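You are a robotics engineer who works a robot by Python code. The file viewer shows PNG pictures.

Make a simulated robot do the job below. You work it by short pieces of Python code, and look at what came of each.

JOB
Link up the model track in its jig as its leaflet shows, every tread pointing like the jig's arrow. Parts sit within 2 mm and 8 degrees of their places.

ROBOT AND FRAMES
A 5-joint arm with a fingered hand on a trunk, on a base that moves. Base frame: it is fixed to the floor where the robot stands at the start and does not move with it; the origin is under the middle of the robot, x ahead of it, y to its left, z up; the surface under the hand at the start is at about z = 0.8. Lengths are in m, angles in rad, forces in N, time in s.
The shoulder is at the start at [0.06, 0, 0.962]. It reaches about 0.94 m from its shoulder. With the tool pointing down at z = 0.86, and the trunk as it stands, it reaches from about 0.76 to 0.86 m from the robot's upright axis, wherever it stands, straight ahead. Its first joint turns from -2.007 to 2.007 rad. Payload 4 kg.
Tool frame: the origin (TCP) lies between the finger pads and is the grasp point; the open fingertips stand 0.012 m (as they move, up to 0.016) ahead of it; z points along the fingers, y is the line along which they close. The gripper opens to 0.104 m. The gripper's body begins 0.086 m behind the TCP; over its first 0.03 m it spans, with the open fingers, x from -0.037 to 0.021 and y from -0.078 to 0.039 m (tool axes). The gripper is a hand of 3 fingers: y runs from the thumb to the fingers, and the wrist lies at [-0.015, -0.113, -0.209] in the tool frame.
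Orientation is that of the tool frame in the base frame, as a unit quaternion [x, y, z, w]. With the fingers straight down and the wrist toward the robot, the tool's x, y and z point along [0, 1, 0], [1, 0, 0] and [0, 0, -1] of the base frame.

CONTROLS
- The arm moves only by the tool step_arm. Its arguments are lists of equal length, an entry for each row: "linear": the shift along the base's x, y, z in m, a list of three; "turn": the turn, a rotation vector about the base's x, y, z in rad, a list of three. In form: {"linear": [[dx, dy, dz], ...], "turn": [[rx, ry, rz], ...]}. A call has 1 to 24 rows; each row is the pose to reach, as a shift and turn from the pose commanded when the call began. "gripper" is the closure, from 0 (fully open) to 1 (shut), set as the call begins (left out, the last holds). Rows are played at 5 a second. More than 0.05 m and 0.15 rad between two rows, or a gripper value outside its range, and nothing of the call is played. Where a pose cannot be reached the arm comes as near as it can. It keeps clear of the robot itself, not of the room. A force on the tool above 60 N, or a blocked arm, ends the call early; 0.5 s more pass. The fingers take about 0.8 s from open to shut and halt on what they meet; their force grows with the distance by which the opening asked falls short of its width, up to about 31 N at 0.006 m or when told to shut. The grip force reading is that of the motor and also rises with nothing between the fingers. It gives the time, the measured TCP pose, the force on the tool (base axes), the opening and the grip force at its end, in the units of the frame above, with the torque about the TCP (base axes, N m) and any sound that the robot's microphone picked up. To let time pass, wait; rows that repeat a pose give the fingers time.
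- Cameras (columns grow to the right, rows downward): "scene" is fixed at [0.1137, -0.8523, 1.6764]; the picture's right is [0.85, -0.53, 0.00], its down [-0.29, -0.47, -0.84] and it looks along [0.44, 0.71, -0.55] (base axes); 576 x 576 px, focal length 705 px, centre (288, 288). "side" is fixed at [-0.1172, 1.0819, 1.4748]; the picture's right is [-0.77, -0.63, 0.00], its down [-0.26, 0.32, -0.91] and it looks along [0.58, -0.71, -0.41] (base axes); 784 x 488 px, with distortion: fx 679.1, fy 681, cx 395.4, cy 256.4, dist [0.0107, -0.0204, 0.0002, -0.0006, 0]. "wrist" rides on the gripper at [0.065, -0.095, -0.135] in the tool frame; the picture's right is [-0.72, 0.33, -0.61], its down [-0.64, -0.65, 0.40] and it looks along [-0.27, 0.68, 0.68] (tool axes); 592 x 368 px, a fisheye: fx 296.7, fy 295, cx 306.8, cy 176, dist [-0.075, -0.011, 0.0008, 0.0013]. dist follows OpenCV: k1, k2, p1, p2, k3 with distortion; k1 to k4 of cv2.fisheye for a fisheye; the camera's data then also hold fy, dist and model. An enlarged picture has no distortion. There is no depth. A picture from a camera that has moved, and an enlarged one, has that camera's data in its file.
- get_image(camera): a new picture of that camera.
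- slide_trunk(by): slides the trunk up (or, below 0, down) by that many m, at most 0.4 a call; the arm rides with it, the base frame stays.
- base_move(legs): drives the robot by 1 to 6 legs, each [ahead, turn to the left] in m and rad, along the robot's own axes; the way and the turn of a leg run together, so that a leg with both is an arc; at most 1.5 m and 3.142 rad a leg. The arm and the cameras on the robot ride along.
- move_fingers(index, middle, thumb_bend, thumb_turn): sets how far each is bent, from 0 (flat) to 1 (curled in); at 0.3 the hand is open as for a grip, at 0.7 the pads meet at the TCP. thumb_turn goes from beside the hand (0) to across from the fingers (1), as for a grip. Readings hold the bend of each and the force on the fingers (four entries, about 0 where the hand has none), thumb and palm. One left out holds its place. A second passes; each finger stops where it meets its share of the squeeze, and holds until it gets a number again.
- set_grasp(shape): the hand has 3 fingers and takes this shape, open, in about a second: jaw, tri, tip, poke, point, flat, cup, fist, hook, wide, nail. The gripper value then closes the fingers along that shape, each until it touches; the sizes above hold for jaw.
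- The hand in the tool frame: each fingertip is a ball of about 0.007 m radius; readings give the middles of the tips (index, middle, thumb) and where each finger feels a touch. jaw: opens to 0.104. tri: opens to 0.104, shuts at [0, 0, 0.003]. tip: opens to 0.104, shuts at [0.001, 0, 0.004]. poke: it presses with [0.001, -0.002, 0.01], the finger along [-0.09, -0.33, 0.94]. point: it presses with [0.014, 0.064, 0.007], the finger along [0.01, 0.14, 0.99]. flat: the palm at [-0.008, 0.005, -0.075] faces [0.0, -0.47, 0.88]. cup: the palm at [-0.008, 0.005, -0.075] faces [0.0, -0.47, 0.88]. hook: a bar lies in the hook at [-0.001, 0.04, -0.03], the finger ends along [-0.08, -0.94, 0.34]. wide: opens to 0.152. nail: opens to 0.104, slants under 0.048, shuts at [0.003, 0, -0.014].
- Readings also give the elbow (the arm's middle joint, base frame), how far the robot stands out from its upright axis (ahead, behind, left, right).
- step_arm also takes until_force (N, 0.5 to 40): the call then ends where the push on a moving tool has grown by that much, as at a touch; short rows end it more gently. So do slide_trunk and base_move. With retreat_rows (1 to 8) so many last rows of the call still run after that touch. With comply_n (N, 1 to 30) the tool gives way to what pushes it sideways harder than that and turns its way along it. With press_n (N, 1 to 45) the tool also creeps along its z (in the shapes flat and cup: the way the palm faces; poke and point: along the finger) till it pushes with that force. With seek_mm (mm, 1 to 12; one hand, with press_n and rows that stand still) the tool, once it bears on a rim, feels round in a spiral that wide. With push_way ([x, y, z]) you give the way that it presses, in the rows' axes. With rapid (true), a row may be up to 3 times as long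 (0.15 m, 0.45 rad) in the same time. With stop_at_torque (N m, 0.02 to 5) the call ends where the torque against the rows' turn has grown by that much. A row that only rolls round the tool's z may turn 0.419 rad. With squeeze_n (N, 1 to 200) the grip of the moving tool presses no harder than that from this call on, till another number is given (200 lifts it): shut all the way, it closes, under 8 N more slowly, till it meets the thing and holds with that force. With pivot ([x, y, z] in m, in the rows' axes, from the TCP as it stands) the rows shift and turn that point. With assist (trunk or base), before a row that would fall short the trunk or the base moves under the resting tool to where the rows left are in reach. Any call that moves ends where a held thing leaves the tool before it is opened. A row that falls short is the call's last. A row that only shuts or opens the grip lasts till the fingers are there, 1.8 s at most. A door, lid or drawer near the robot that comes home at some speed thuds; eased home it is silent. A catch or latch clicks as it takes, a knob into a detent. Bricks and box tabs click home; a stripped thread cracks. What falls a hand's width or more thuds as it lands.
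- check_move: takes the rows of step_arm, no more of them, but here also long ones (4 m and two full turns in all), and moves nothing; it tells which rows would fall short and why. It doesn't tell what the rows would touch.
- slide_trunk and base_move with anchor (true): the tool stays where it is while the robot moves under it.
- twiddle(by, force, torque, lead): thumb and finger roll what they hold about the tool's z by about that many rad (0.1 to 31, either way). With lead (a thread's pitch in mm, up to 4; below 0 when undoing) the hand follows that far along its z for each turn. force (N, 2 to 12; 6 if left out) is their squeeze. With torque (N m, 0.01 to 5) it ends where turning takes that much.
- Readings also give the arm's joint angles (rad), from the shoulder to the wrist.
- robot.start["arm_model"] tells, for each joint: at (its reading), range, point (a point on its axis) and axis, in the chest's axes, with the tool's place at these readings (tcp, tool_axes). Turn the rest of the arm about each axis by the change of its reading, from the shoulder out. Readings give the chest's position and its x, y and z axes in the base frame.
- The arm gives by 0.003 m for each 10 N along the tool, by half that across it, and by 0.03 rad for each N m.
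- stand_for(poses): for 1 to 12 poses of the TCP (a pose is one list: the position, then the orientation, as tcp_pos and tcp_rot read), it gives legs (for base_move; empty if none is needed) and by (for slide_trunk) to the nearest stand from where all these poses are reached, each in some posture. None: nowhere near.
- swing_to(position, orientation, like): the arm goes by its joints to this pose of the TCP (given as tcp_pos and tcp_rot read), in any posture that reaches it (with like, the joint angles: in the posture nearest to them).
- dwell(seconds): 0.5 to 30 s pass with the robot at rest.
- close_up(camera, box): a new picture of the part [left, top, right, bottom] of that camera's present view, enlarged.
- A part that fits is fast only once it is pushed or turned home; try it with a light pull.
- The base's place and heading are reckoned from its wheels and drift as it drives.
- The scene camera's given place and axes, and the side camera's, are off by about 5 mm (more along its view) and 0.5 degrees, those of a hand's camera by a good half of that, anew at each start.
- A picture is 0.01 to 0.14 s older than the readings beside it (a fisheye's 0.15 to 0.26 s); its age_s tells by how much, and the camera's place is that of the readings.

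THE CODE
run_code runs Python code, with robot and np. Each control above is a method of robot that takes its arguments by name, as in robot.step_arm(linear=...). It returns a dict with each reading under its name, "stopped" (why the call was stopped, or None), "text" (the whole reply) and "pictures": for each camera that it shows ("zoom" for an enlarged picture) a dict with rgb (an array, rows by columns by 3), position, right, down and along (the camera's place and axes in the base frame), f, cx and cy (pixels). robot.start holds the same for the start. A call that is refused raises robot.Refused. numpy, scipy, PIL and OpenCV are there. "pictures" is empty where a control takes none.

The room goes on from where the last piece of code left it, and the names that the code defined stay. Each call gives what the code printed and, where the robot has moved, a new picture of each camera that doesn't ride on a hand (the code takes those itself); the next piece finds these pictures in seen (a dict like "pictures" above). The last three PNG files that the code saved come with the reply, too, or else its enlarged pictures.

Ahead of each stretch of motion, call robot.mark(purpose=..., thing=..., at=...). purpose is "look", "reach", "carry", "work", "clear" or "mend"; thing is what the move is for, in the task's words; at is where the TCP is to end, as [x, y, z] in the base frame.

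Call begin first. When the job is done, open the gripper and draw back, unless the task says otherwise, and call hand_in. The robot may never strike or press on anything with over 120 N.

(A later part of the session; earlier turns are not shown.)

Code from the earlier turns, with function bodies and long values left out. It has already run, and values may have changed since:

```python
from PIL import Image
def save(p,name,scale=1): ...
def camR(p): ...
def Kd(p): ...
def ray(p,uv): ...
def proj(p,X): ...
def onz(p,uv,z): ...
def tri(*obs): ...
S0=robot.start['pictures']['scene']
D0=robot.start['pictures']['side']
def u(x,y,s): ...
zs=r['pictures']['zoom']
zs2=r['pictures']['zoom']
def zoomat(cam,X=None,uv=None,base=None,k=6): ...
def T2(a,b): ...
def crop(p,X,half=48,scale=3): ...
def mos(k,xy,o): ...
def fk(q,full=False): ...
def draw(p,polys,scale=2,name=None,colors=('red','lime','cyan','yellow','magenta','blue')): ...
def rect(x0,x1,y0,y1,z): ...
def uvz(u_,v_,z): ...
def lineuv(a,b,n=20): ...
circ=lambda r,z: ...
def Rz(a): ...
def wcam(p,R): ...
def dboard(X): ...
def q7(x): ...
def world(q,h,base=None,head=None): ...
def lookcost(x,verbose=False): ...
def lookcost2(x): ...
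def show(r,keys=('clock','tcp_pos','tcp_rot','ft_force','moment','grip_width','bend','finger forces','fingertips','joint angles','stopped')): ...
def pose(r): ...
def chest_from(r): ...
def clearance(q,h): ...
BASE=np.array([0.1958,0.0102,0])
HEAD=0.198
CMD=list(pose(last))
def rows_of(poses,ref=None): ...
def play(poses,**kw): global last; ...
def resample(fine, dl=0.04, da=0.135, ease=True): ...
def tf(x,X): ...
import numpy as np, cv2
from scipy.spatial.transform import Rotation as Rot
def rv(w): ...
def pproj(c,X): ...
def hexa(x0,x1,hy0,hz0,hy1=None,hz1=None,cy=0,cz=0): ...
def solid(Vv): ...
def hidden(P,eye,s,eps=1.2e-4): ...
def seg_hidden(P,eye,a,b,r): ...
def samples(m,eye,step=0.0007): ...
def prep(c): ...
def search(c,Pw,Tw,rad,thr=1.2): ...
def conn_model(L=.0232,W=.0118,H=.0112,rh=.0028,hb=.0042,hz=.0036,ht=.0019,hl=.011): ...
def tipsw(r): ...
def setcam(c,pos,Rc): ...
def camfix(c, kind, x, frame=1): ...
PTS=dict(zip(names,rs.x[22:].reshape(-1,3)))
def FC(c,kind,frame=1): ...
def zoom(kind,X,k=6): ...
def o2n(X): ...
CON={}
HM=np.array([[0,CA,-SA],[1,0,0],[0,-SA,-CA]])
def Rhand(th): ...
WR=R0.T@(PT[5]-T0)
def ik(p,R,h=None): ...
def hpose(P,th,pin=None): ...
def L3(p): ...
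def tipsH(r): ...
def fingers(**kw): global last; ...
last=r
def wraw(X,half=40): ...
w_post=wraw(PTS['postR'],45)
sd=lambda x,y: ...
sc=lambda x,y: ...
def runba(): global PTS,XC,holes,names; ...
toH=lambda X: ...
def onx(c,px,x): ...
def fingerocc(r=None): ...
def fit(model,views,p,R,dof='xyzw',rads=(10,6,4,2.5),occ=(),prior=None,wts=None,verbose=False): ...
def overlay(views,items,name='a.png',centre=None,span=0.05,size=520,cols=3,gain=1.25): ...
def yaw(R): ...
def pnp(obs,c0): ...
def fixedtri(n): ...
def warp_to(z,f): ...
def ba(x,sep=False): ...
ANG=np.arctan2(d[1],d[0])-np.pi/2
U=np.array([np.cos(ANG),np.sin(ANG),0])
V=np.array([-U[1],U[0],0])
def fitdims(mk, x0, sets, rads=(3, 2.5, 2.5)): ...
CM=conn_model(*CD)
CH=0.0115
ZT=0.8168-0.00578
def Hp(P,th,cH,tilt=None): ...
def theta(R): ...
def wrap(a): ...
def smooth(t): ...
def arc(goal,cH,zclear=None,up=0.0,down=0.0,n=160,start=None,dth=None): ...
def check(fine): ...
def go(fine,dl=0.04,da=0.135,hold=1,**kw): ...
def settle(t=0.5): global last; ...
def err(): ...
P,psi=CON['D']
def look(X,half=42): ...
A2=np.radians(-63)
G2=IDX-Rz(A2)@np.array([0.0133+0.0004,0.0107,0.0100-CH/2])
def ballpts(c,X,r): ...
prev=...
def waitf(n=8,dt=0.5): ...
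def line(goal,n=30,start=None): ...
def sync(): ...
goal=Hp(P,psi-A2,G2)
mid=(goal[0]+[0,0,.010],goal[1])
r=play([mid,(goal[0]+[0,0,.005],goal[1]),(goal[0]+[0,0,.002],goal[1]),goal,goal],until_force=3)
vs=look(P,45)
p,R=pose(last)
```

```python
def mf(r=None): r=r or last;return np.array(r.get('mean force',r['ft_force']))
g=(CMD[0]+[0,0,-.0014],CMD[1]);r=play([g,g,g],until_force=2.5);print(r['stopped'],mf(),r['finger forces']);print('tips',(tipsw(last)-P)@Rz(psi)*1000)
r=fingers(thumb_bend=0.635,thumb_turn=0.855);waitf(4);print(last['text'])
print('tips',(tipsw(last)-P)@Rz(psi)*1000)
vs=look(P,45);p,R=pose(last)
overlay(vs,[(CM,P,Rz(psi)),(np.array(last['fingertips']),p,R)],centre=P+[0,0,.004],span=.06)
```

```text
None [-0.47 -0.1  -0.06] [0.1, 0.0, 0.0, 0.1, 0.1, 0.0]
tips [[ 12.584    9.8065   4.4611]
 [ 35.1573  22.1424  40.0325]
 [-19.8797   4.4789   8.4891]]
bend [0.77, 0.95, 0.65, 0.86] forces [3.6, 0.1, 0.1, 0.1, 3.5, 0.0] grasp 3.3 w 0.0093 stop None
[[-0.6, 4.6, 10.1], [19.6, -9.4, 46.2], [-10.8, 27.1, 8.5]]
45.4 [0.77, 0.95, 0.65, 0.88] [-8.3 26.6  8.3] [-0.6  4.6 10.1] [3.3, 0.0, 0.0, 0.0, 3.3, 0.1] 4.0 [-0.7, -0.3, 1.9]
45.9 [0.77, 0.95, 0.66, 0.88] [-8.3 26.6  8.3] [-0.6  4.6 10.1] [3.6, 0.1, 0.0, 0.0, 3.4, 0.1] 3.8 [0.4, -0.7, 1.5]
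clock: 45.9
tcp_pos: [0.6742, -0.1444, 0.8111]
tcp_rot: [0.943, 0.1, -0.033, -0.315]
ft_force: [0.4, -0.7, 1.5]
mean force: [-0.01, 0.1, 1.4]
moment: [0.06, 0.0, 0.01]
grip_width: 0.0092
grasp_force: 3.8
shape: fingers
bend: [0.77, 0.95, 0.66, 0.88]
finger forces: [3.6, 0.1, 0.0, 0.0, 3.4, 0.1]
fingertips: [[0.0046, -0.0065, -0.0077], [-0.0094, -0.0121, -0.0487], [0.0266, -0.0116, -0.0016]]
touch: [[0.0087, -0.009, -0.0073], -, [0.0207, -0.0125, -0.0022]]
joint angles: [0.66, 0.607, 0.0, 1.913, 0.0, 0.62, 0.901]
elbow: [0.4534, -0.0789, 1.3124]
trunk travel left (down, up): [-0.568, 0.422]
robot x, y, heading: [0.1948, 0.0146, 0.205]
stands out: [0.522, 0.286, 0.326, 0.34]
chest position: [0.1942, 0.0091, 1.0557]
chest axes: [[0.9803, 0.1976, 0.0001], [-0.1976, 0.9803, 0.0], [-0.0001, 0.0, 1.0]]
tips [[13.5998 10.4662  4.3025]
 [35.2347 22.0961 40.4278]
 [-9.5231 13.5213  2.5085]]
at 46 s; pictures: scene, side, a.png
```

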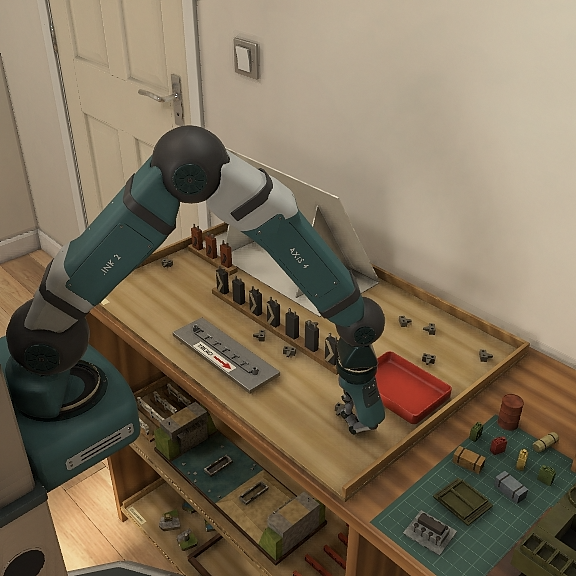

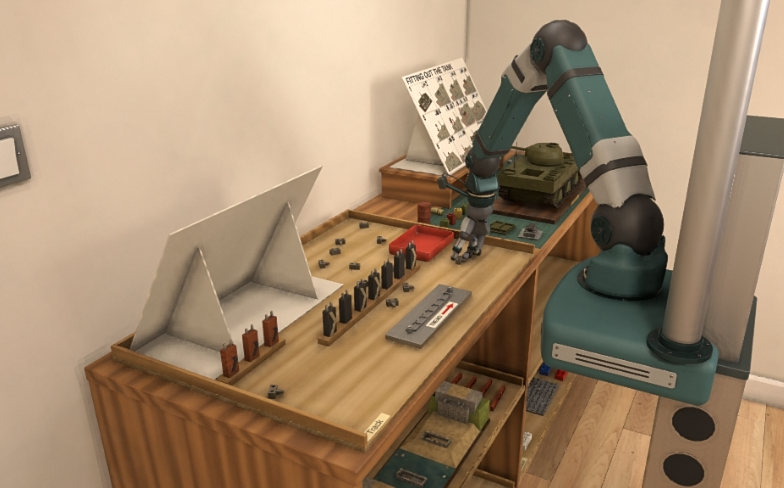

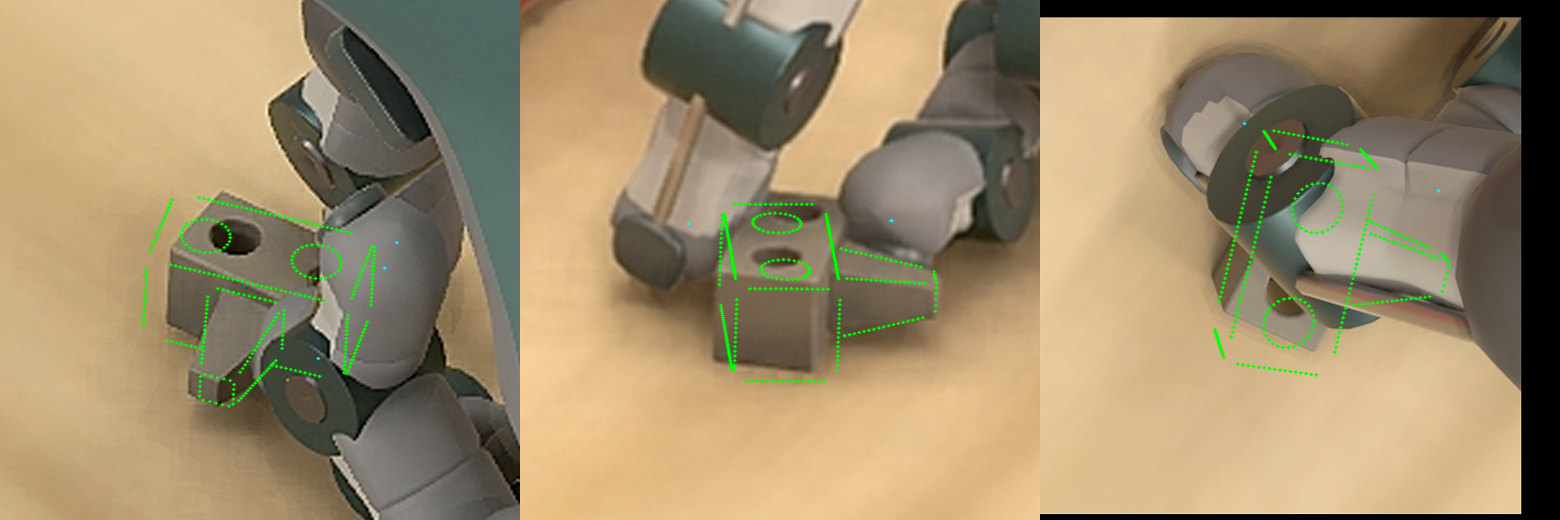

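```python
def handocc(r=None,m=0.001):
    r=r or last;p,R=pose(r);tH=np.array(r['fingertips'])@HM.T;W=lambda X:p+R@HM.T@np.array(X)
    I,M,T=tH;base=np.array([.02,.008,.105]);ip=T+(base-T)*.22+[0,.002,0];mcp=T+(base-T)*.52+[-.003,.004,0]
    dip=I+[.0155,.002,-.002];pip=np.array([.038,.010,.0115])
    caps=[(T,ip,.0088),(ip,mcp,.0125),(mcp,base,.016),(I,dip,.0078),(dip,pip,.0105),(pip,[.066,.012,.047],.0105),
          ([.035,-.015,.013],[.066,-.02,.05],.0105),([.035,-.015,.013],[.016,-.011,.03],.0105),([.016,-.011,.03],M,.009),
          ([.062,.008,.06],[.04,.0,.13],.019),([.062,-.014,.06],[.04,-.025,.13],.019),([.035,-.015,.125],[.035,-.015,.25],.045)]
    return [(W(a),W(b),rr+m) for a,b,rr in caps]
p1,R1,info=fit(CM,vs,P+Rz(psi)@[0,.002,0],Rz(psi-np.radians(15)),dof='xyzabw',rads=(14,9,6,4,2.5),occ=handocc(),prior=(5,.2),verbose=True)
def inhand(pc,Rc,r=None):
    p,R=pose(r or last);M=HM@R.T;return M@(pc-p),M@Rc
def eul(R): return np.degrees(Rot.from_matrix(R).as_euler('ZYX')).round(1)
c,Rc=inhand(p1,R1);print(p1,eul(Rz(-psi)@R1),'in hand',c*1000,eul(Rc));print('tips',(tipsw(last)-p1)@R1*1000)
overlay(vs,[(CM,p1,R1),(np.array(last['fingertips']),p,R)],centre=P+[0,0,.004],span=.06)
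```

```text
fit [(149, 0.06), (286, 0.12), (51, 0.16)]
[ 0.6839 -0.1291  0.8169] [-15.2   0.5   0.3] in hand [-12.914   12.645    5.7995] [-78.3   0.4   0.3]
tips [[ 10.3539  10.4853   4.2925]
 [ 27.8858  27.592   40.4636]
 [-12.7459   7.3617   2.3262]]
at 46 s; pictures: a.png
```

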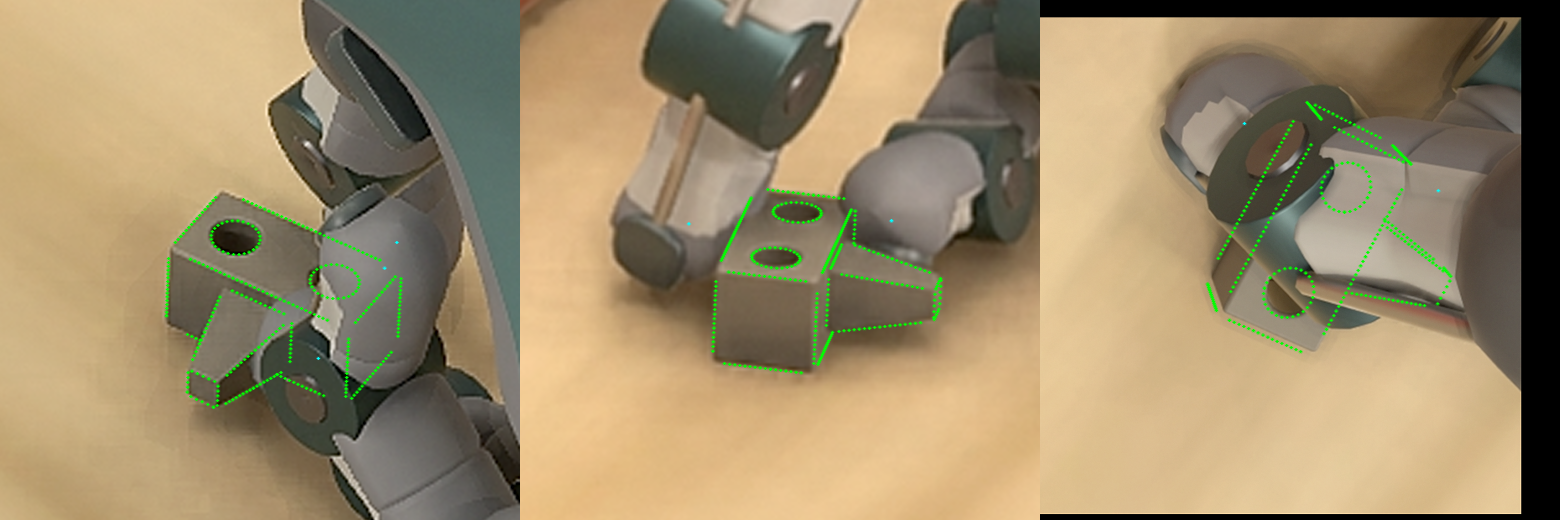

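```python
def box(x0,x1,y0,y1,z0,z1,**kw):
    s=hexa(x0,x1,(y1-y0)/2,(z1-z0)/2,cy=(y0+y1)/2,cz=(z0+z1)/2);s.update(kw);return s
def jig_model(px=.0374,py=.1192,post=.0911,ph=.0118,pr=.0047,pri=.0026,pt=.0112):
    return dict(solids=[box(-px,px,-py,py,-pt,0,sparse=4)],circles=[(np.array([0,s*post,ph]),pr,1) for s in (-1,1)],cyls=[(np.array([0,s*post]),pr,.005,ph-.001) for s in (-1,1)])
JP=(PTS['cNL']+PTS['cFR'])/2;JR=Rz(ANG)
jv=[zoom('scene',JP+V*.07),zoom('scene',JP-V*.07),zoom('side',JP),FC(w_post,'wrist')]
JM=jig_model();JP,JR,_=fit(JM,jv,JP,JR,verbose=True);print(JP,np.degrees(yaw(JR)))
sets=[[jv,JP,JR]];JD=fitdims(jig_model,[.0374,.1192,.0911,.0118,.0047,.0026,.0112],sets);JM=jig_model(*JD);JP,JR=sets[0][1:];print(JP,np.degrees(yaw(JR)))
def jw(X): return JP+JR@np.array(X)
pitch=.0279
walls=np.concatenate([np.linspace([x0,y0,z],[x1,y1,z],n) for (x0,y0,x1,y1,n) in [(-.0065,-.085,-.0065,.085,90),(-.0087,-.085,-.0087,.085,90)]+[(-.0065,k*pitch+d,.0065,k*pitch+d,10) for k in range(-3,4) for d in(-.0015,.0015)]+[(xx,k*pitch-.0075,xx,k*pitch+.0075,10) for k in range(-3,4) for xx in (.0065,.0087)] for z in (.0035,)])
overlay([jv[1],jv[2],jv[3]],[(JM,JP,JR),(walls,JP,JR)],centre=jw([0,-.072,0]),span=.06,name='a.png')
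overlay([jv[1],jv[2],jv[3]],[],centre=jw([0,-.072,0]),span=.06,name='b.png')
overlay([jv[0],jv[2]],[(JM,JP,JR),(walls,JP,JR)],centre=jw([0,.072,0]),span=.06,name='c.png')
```

```text
fit [(263, 0.13), (275, 0.13), (388, 0.11), (112, 0.18)]
[0.5805 0.1185 0.8222] 11.195738055028167
[ 37.3629 119.2814  91.0966  11.7193   4.9622   2.6     11.8686] 0.06536735887101246
[ 37.3549 119.2825  91.1002  11.8115   5.0523   2.6     11.9344] 0.06648054385745317
[ 37.3524 119.2779  91.1178  11.8227   5.066    2.6     11.948 ] 0.06673333234918992
[0.5806 0.1185 0.8223] 11.195711933234287
at 46 s; pictures: a.png, b.png, c.png
```

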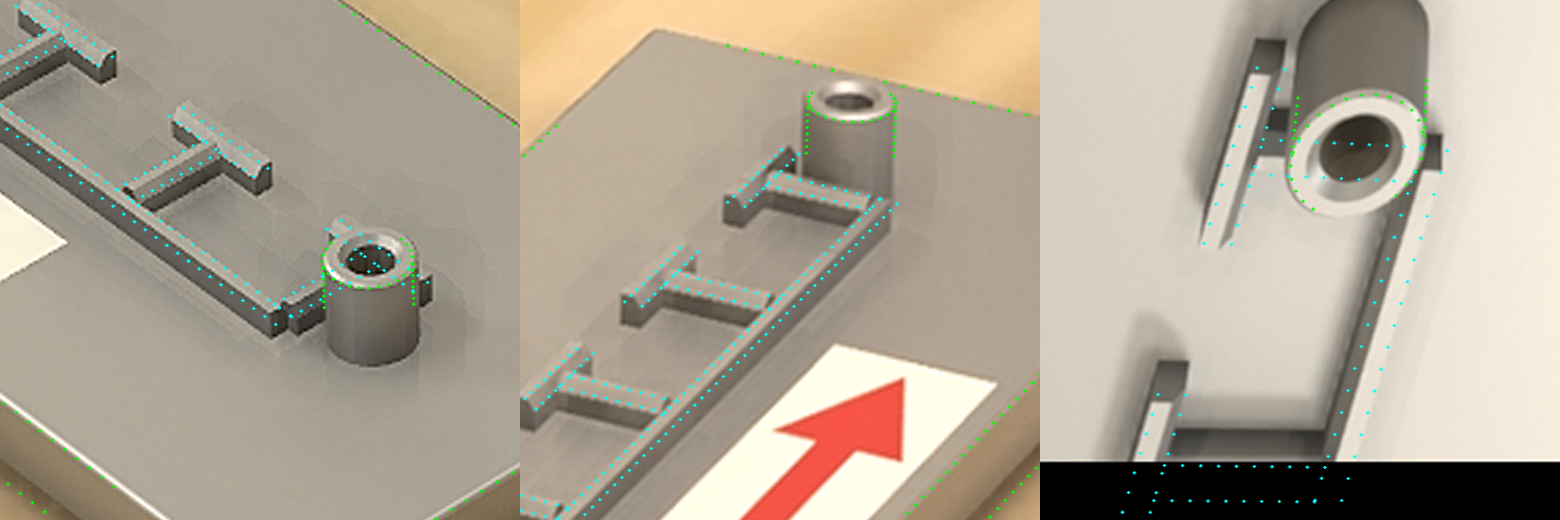

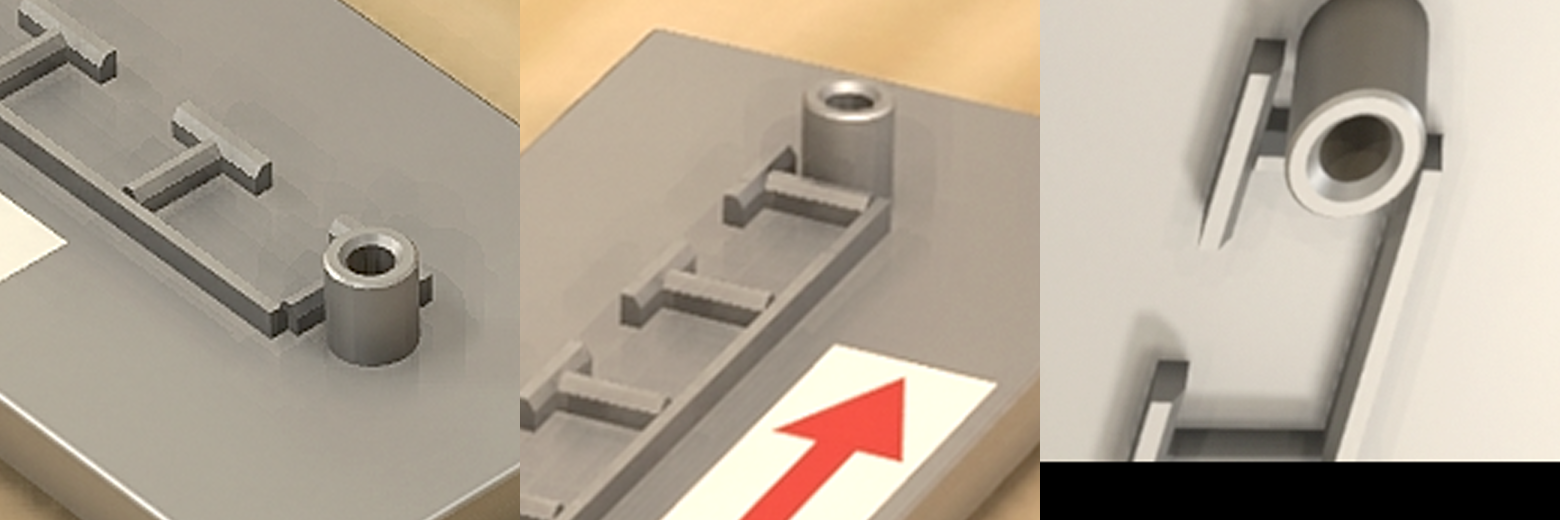

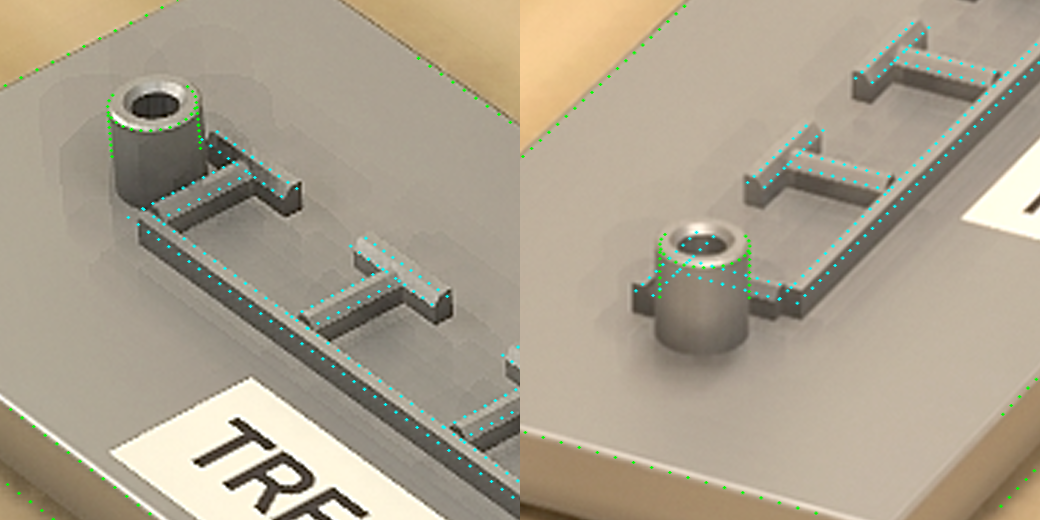

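```python
def link_model(W=.0260,T=.0130,H=.0500,pp=.00745,pr=.0024,pl=.0110,ct=.0016,chev=True):
    b=box(-T/2,T/2,-W/2,W/2,-H/2,H/2,round=.0009,sparse=1.5);sol=[b]
    if chev:
        for sg in (1,-1):
            q=np.array([[.0118,.0225],[.0052,.0225],[-.0115,0],[-.0049,0]])*[1,sg]
            s=solid(np.array([[x,a,z] for x in (-T/2-ct,-T/2) for a,z in q]));s['noedge']=True;sol.append(s)
    return dict(solids=sol,cyls=[(np.array([0,s*pp]),pr,g*(H/2+.0012),g*(H/2+pl-.0025)) for s in (-1,1) for g in (-1,1)])
LM=link_model()
rackbox=lambda: dict(p=uvz(.7165,.027,ZT+.006),R=Rz(ANG),s=box(-.013,.013,-.193,.193,-.006,.006))
p4=o2n(np.array([0.6999,0.15255,0.8535]))+[0.002,-0.004,-0.0055]
LK={};lv={}
for i in range(1,8):
    g=p4+V*0.0537*(4-i);R=Rz(ANG+(np.pi if i in (2,5,6) else 0))
    lv[i]=[zoom('scene',g),zoom('side',g)];LK[i]=(g,R)
overlay([lv[1][0],lv[4][0],lv[6][0],lv[1][1],lv[4][1],lv[6][1]],[],centre=p4,name='/tmp/o.png')
m=Image.new('RGB',(1560,1040))
for k,i in enumerate((1,4,6)):
    for j in (0,1):
        overlay([lv[i][j]],[(LM,)+LK[i]],span=.085,name='/tmp/o.png');m.paste(Image.open('/tmp/o.png'),(520*k,520*j))
m.save('a.png')
```

```text
at 46 s; pictures: o.png, a.png
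```

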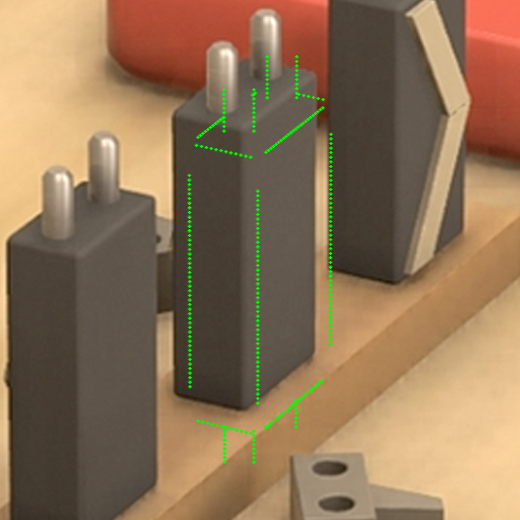

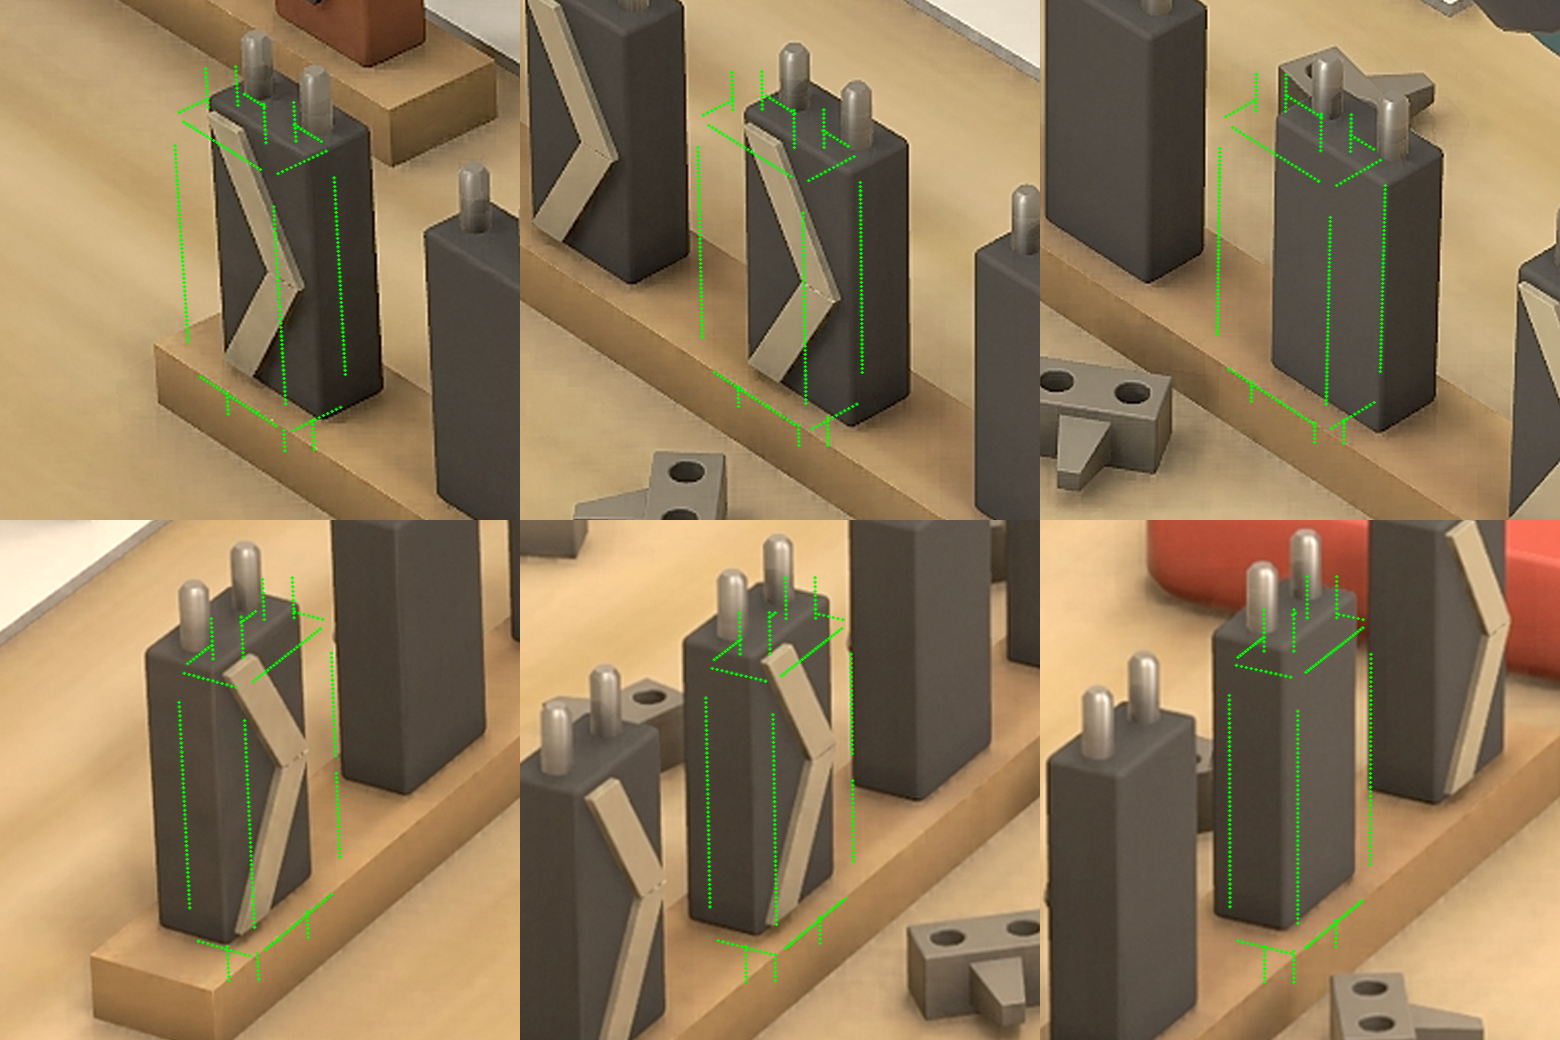

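```python
def ov2px(c,X,xy,span,size=520):
    q=pproj(c,X)[0];half=span/2*c['f']/np.linalg.norm(X-c['position']);return q+(np.array(xy)-size/2)*(2*half)/size
tp={}
for i,a,b in ((1,(257,36),(193,66)),(4,(794-520,49),(732-520,55)),(6,(1327-1040,63),(1262-1040,47))):
    tp[i]=tri((lv[i][0],ov2px(lv[i][0],LK[i][0],a,.085)),(lv[i][1],ov2px(lv[i][1],LK[i][0],b,.085)));print(tp[i])
stepv=(tp[6][0]-tp[1][0])/5;print(stepv,np.linalg.norm(stepv))
sets=[]
for i in range(1,8):
    g=tp[1][0]+stepv*(i-1)-V*.00745-[0,0,.036];occ=[rackbox()]
    p,R,info=fit(LM,lv[i],g,LK[i][1],rads=(6,4,2.5),occ=[dict(p=g-[0,0,.0313],R=Rz(ANG),s=box(-.013,.013,-.05,.05,-.006,.006))]);LK[i]=(p,R);print(i,p,round(p@U,4),round(p@V,4),eul(Rz(-ANG)@R),info)
    sets.append([lv[i],p,R])
def lm2(W,T,H,pp,pr):
    m=link_model(W,T,H,pp,pr);m['cyls']=[c for c in m['cyls'] if c[2]>0];return m
LD=fitdims(lm2,[.026,.013,.05,.00745,.0024],sets)
for i in range(1,8): LK[i]=tuple(sets[i-1][1:])
LM=link_model(*LD)
m=Image.new('RGB',(1560,1040))
for k,i in enumerate((1,4,6)):
    for j in (0,1):
        overlay([lv[i][j]],[(LM,)+LK[i]],span=.085,name='/tmp/o.png');m.paste(Image.open('/tmp/o.png'),(520*k,520*j))
m.save('a.png');print([LK[i][0] for i in LK])
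```

```text
(array([0.6746, 0.3123, 0.8849]), [0.0001, 0.0001])
(array([0.7063, 0.1512, 0.885 ]), [0.0001, 0.0001])
(array([0.7276, 0.0434, 0.8846]), [0.0004, 0.0004])
[ 0.0106 -0.0538 -0.0001] 0.054828620810535134
1 [0.6758 0.3051 0.8491] 0.7224 0.1672 [-0.4  0.   0. ] [(257, 0.21), (250, 0.12)]
2 [0.6864 0.2514 0.849 ] 0.7223 0.1124 [179.1   0.    0. ] [(250, 0.21), (245, 0.09)]
3 [0.6971 0.1976 0.8488] 0.7222 0.0576 [-0.8  0.   0. ] [(256, 0.21), (235, 0.1)]
4 [0.7078 0.1439 0.8487] 0.7222 0.0028 [-0.6  0.   0. ] [(239, 0.21), (221, 0.13)]
5 [0.7185 0.0901 0.8481] 0.7223 -0.052 [179.2   0.    0. ] [(248, 0.18), (248, 0.12)]
6 [0.7291 0.0364 0.8481] 0.7221 -0.1067 [179.3   0.    0. ] [(238, 0.14), (242, 0.2)]
7 [ 0.7397 -0.0172  0.8488] 0.722 -0.1614 [-0.4  0.   0. ] [(218, 0.13), (254, 0.2)]
[25.9928 13.4638 50.9791  7.5584  2.429 ] 0.06668456814652508
[25.7977 13.6284 51.4763  7.5362  2.4416] 0.07554769969842376
[25.7912 13.637  51.4925  7.5315  2.4438] 0.0752277669987969
[array([0.6759, 0.305 , 0.8484]), array([0.6865, 0.2513, 0.8484]), array([0.6971, 0.1975, 0.8484]), array([0.7078, 0.1438, 0.8484]), array([0.7184, 0.0901, 0.8485]), array([0.7291, 0.0364, 0.8484]), array([ 0.7398, -0.0173,  0.8484])]
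at 46 s; pictures: o.png, a.png
```

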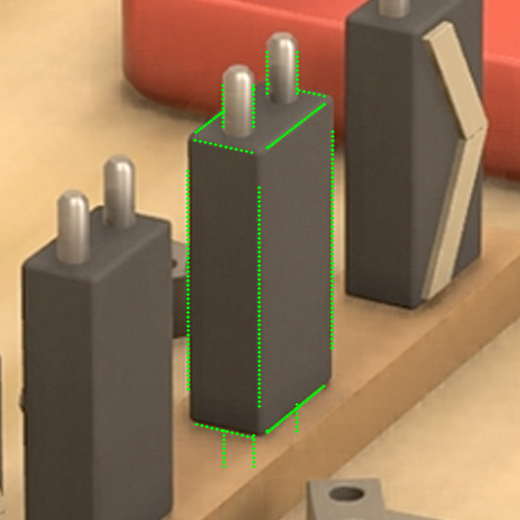

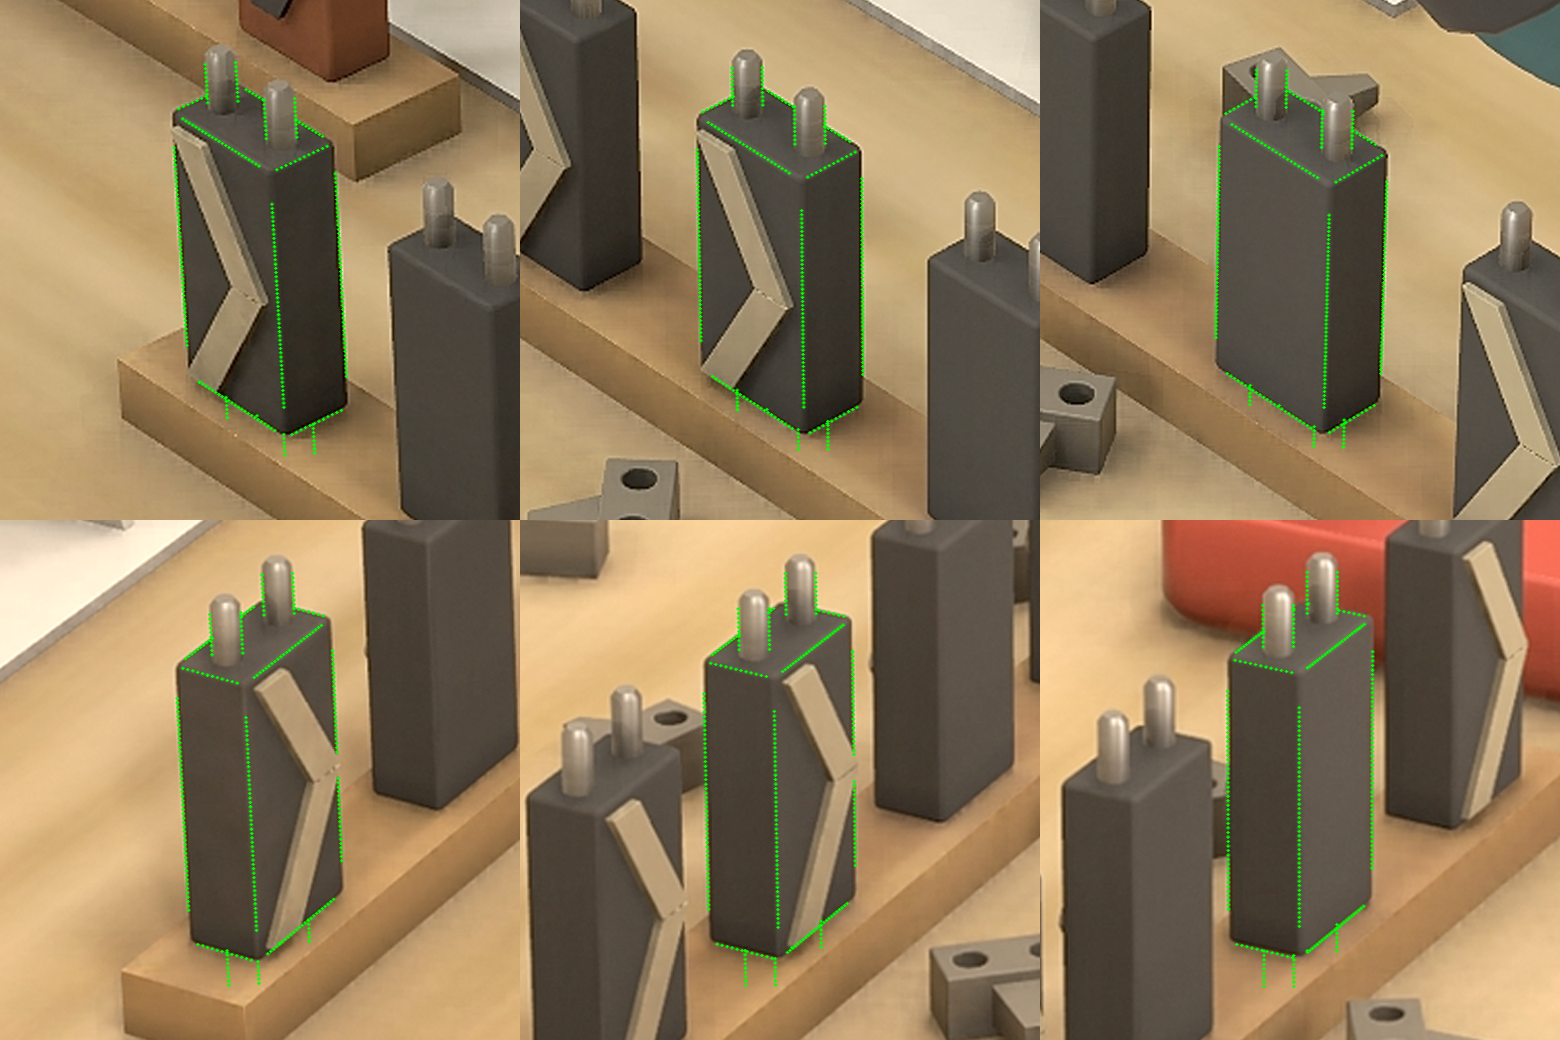

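```python
ANG=yaw(JR);U=JR[:,0].copy();V=JR[:,1].copy();PITCH=0.02788;LH=0.0515;LT=0.0136;PINL=0.0113
zsF,zs2F=FC(zs,'scene'),FC(zs2,'side');S1=FC(S0,'scene');D1=FC(D0,'side')
tl=tri((zsF,u(134,98,2)),(zs2F,u(424,229,1.5)))[0];tr_=tri((zsF,u(831,407,2)),(zs2F,u(837,44,1.5)))[0];fr=onz(zsF,u(1042,852,2),ZT+.003)
B0=fr;BU=tr_-fr;BV=tl-tr_;uv=lambda X:(round(X@U,3),round(X@V,3),round(X[2],3));print('board',uv(tl),uv(tr_),uv(fr))
trc=[onz(S1,p,ZT+.024) for p in [(352,376),(389,350),(453,388),(415,417)]];print('tray',[uv(x) for x in trc])
print('rims',uv(onz(S1,(528,343),ZT+.02)),uv(onz(D1,(112,347),ZT+.02)),uv(onz(S1,(347,488),ZT+.02)))
print('red rack',uv(onz(zsF,u(263,795,2),ZT+.012)),uv(onz(zsF,u(42,660,2),ZT+.012)))
def uvbox(u0,u1,v0,v1,z0,z1): return (uvz((u0+u1)/2,(v0+v1)/2,(z0+z1)/2),Rz(ANG),np.array([u1-u0,v1-v0,z1-z0])/2)
tu=[x@U for x in trc];tv=[x@V for x in trc];sv=tr_@V
STATIC={'rack':uvbox(.709,.7355,-.19,.196,ZT,ZT+.0117),'tray':uvbox(min(tu),max(tu),min(tv),max(tv),ZT,ZT+.025),'standfoot':uvbox(.815,1.005,sv,sv+.418,ZT,ZT+.003),
 'rib':uvbox(.85,1.0,sv+.08,sv+.34,ZT,1.02),'ribfoot':uvbox(.825,.86,sv+.08,sv+.34,ZT,.92),'redrack':uvbox(.775,.81,.21,.40,ZT,ZT+.075),
 'rimL':uvbox(.5,1.05,.395,.41,ZT,ZT+.025),'rimR':uvbox(.5,1.05,-.405,-.39,ZT,ZT+.025),'rimB':uvbox(1.035,1.05,-.4,.4,ZT,ZT+.025),'wall':uvbox(1.065,1.2,-1,1,0,2),
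 'plate':(JP-[0,0,.006],JR,np.array([.0374,.1193,.006])),'postL':(jw([0,.0911,.006]),JR,np.array([.005,.005,.006])),'postR':(jw([0,-.0911,.006]),JR,np.array([.005,.005,.006]))}
PARTS={}
for i in LK: PARTS['link%d'%i]=('link',)+LK[i]
for k in CON: PARTS[k]=('conn',CON[k][0],Rz(CON[k][1]))
def obstacles(skip=()):
    o=dict(STATIC)
    for k,(t,p,R) in PARTS.items():
        if t=='link': o[k]=(p,R,np.array([LT/2+.001,.013,LH/2]));o[k+'pins']=(p,R,np.array([.0025,.010,LH/2+PINL]))
        else: o[k]=(p,R,np.array([.006,.0118,CH/2]));o[k+'horn']=(p+R@[.012,0,0],R,np.array([.006,.0035,.003]))
    return {k:v for k,v in o.items() if not any(k==s or k==s+'pins' or k==s+'horn' for s in skip)}
def handspheres(r=None):
    r=r or last;p,R=pose(r);S=[]
    for a,b,rr in handocc(r,0):
        for c in np.linspace(a,b,max(2,int(np.linalg.norm(b-a)/(.5*rr))+1)): S.append(np.r_[R.T@(c-p),rr-.001])
    return np.array(S+[[.065,-.095,-.135,.028],[.03,-.095,-.145,.03],[-.015,-.113,-.209,.06]])
def clear(fine,skip=(),extra=None,S=None,top=4):
    S=handspheres() if S is None else S
    if extra is not None: S=np.r_[S,extra]
    X=np.concatenate([p+S[:,:3]@R.T for p,R in fine[::2]+[fine[-1]]]);rr=np.tile(S[:,3],len(fine[::2])+1);out={}
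    for k,(c,R,h) in obstacles(skip).items():
        d=np.linalg.norm(np.maximum(abs((X-c)@R)-h,0),axis=1)-rr;out[k]=(d.min(),int(d.argmin())//len(S)*2)
    d=dboard(X)-rr;out['board']=(d.min(),int(d.argmin())//len(S)*2)
    o=sorted(out.items(),key=lambda kv:kv[1][0])[:top];print('clearance mm',[(k,round(v[0]*1000,1),v[1]) for k,v in o]);return o[0][1][0]
def pocket(i,top=False): return jw([0,(3.5-i)*PITCH,CH/2+((CH+LH) if top else 0)])
def heldspheres(c,Rc,kind='conn'):
    L=[(0,y,0) for y in (-.007,0,.007)]+[(.012,0,0)] if kind=='conn' else [(0,y,z) for y in(-.007,.007) for z in np.linspace(-.031,.02,7)]
    return np.array([np.r_[HM.T@(c+Rc@np.array(x)),.0068] for x in L])
GC,GR=c,Rc
sync();tgt=pocket(3)+[0,0,.012]
goal=Hp(tgt,ANG-yaw(GR),GC);fine=arc(goal,GC,zclear=.868,up=1,down=1);ok=check(fine);cl=clear(fine,skip=['D'],extra=heldspheres(GC,GR))
assert ok and cl>.003
robot.mark(purpose='carry',thing='track connector',at=L3(Hp(pocket(3),ANG-yaw(GR),GC)[0]))
r=go(fine);settle();print(last['text']);print(err())
def held(model,c,Rc,occ=(),half=48,rads=(12,8,5,3,2.5),name='a.png',span=.06,extra=(),prior=(5,.2),centre=None):
    p,R=pose(last);p0=p+R@HM.T@c;R0_=R@HM.T@Rc;vs=look(p0 if centre is None else centre,half)
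    p1,R1,info=fit(model,vs,p0,R0_,dof='xyzabw',rads=rads,occ=handocc()+list(occ),prior=prior)
    c1,Rc1=inhand(p1,R1);print('fit',info,'in hand',(c1*1000).round(1),eul(Rc1),'| jig frame',((p1-JP)@JR*1000).round(2),eul(JR.T@R1))
    overlay(vs,[(model,p1,R1)]+list(extra),centre=p0 if centre is None else centre,span=span,name=name);return p1,R1,c1,Rc1,vs
p1,R1,GC,GR,vs=held(CM,GC,GR,extra=[(walls,JP,JR)])
```

```text
board (np.float64(0.862), np.float64(0.386), np.float64(1.074)) (np.float64(0.862), np.float64(-0.032), np.float64(1.073)) (np.float64(1.009), np.float64(-0.033), np.float64(0.814))
tray [(np.float64(0.708), np.float64(-0.225), np.float64(0.835)), (np.float64(0.816), np.float64(-0.222), np.float64(0.835)), (np.float64(0.815), np.float64(-0.371), np.float64(0.835)), (np.float64(0.707), np.float64(-0.37), np.float64(0.835))]
rims (np.float64(1.034), np.float64(-0.39), np.float64(0.831)) (np.float64(1.031), np.float64(0.402), np.float64(0.831)) (np.float64(0.513), np.float64(-0.394), np.float64(0.831))
red rack (np.float64(0.785), np.float64(0.22), np.float64(0.823)) (np.float64(0.785), np.float64(0.381), np.float64(0.823))
reach 0.461 q4max 2.19 q2min 0.35 roll -1.14 0.9 jump 0.11
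clearance mm [('plate', np.float64(10.5), 160), ('postL', np.float64(16.9), 160), ('link7pins', np.float64(22.1), 76), ('link6pins', np.float64(23.8), 82)]
clock: 52.4
tcp_pos: [0.5883, 0.1439, 0.8318]
tcp_rot: [0.003, 0.948, -0.317, -0.001]
ft_force: [-0.6, 0.3, 0.8]
mean force: [0.21, 0.28, -0.13]
moment: [0.04, -0.01, 0.03]
grip_width: 0.0089
grasp_force: 2.8
shape: fingers
bend: [0.77, 0.95, 0.49, 0.88]
finger forces: [3.1, 0.0, 0.0, 0.0, 3.0, 0.1]
fingertips: [[0.0046, -0.0065, -0.0077], [-0.0094, -0.0121, -0.0487], [0.0267, -0.0102, -0.0014]]
touch: [[0.0101, -0.0063, -0.0057], -, [0.021, -0.0093, -0.0017]]
joint angles: [-0.225, 0.408, 0.0, 2.189, 0.0, 0.546, -1.14]
elbow: [0.408, 0.0937, 1.3531]
trunk travel left (down, up): [-0.568, 0.422]
robot x, y, heading: [0.1948, 0.0146, 0.205]
stands out: [0.489, 0.286, 0.326, 0.326]
chest position: [0.1942, 0.0092, 1.0557]
chest axes: [[0.9803, 0.1976, 0.0], [-0.1976, 0.9803, -0.0001], [0.0, 0.0001, 1.0]]
(array([-2.3, -1.1, -2.5]), array([ 0.0003, -0.    ,  0.0028]))
fit [(240, 0.07), (32, 0.24), (31, 0.19)] in hand [-12.3  12.7   5. ] [-81.7 -12.5   3.3] | jig frame [-2.4  13.89 14.46] [ -3.2 -12.5   3.3]
at 52 s; pictures: scene, side, a.png
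```

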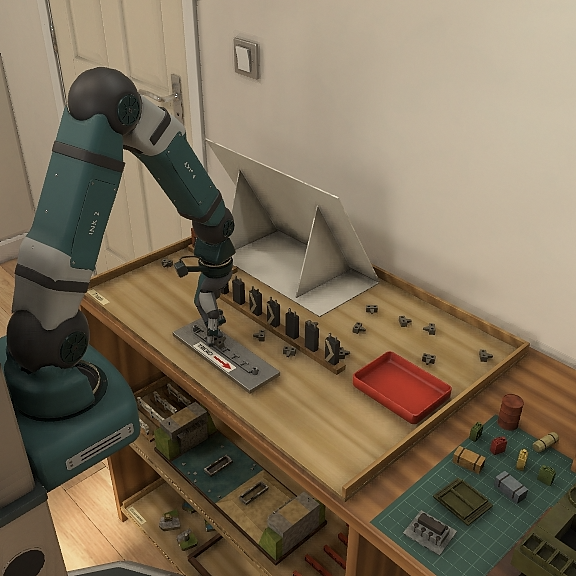

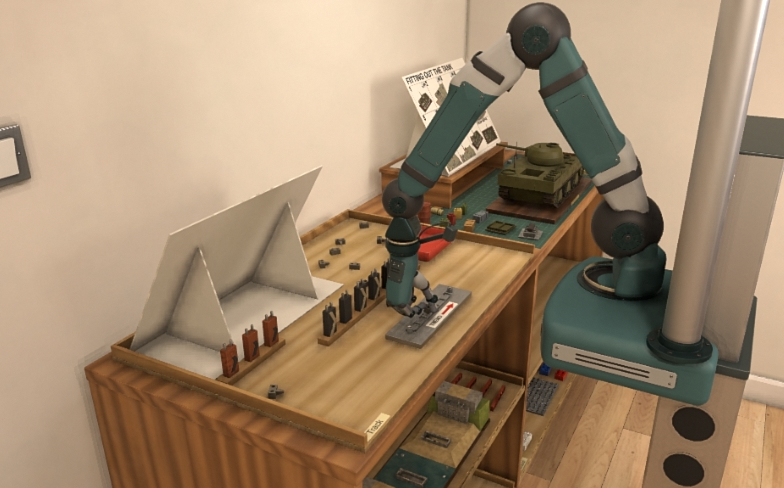

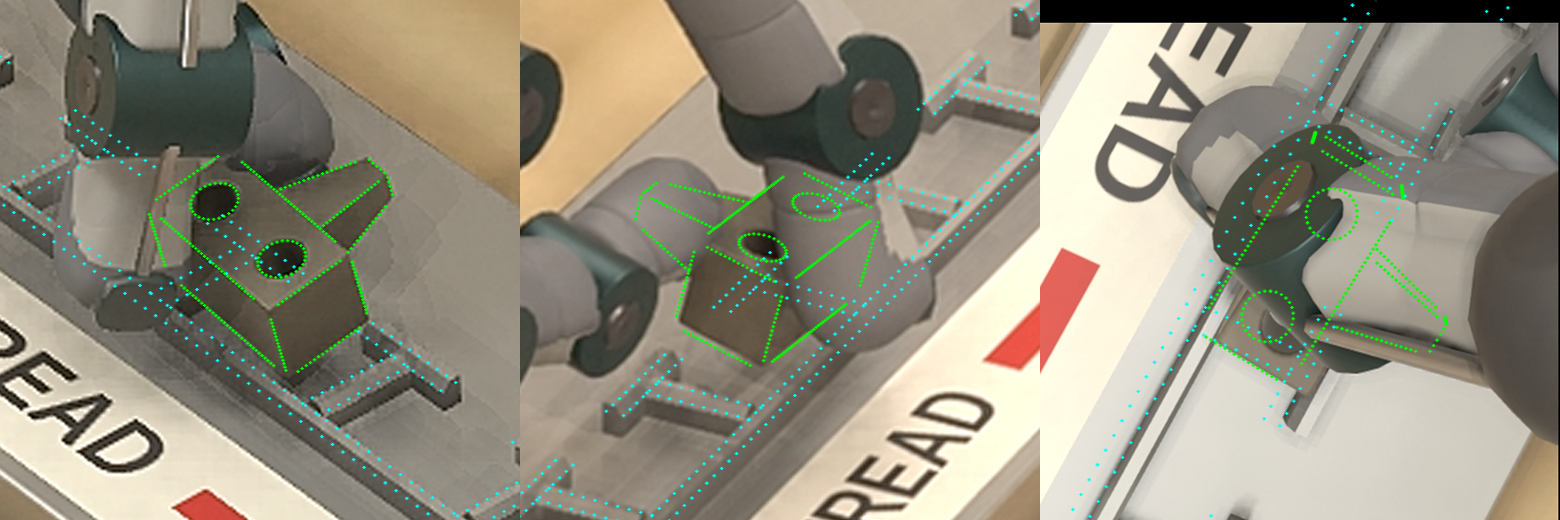

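```python
def shift_goal(p1,R1,ptarget,Rtarget,local=np.zeros(3),tilt=0.0):
    """TCP goal that takes the measured part (p1,R1) so that its local point lands on ptarget with the wanted yaw; tilt: share of the pitch taken out in the arm's plane"""
    p,R=pose(last);dy=wrap(yaw(Rtarget)-yaw(R1));Q=Rz(dy)
    if tilt:
        w=p+R@WR;sh=np.r_[BASE[:2],0]+Rz(HEAD)@[.06,0,0];az=np.arctan2(w[1]-sh[1],w[0]-sh[0]);ax=np.array([-np.sin(az),np.cos(az),0])
        e=np.cross(Q@R1[:,2],[0,0,1.]);Q=rv(ax*(e@ax)*tilt)@Q
    X=p1+R1@local;return ptarget+Q@(p-X),Q@R
def rel(goal):
    """turn a goal for the measured pose into one for the commanded pose"""
    p,R=pose(last);return CMD[0]+goal[0]-p,goal[1]@R.T@CMD[1]
BOT=np.array([0,0,-CH/2])
g=rel(shift_goal(p1,R1,pocket(3)+BOT+U*.0002+[0,0,.0065],JR,BOT))
r=play([g,g,g]);settle();print(err())
p1,R1,GC,GR,vs=held(CM,GC,GR,extra=[(walls,JP,JR)],rads=(6,4,2.5));print('bottom',(p1+R1@BOT-pocket(3)-BOT)@JR*1000)
```

```text
(array([-1.8, -0.3,  0.1]), array([-0.0016,  0.    , -0.0033]))
fit [(196, 0.13), (36, 0.21), (41, 0.22)] in hand [-12.7  12.6   3.2] [-79.2 -13.8   6.1] | jig frame [-0.4  14.01 12.94] [  2.1 -13.8   6. ]
bottom [0.9437 0.7131 7.3831]
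at 54 s; pictures: scene, side, a.png
```

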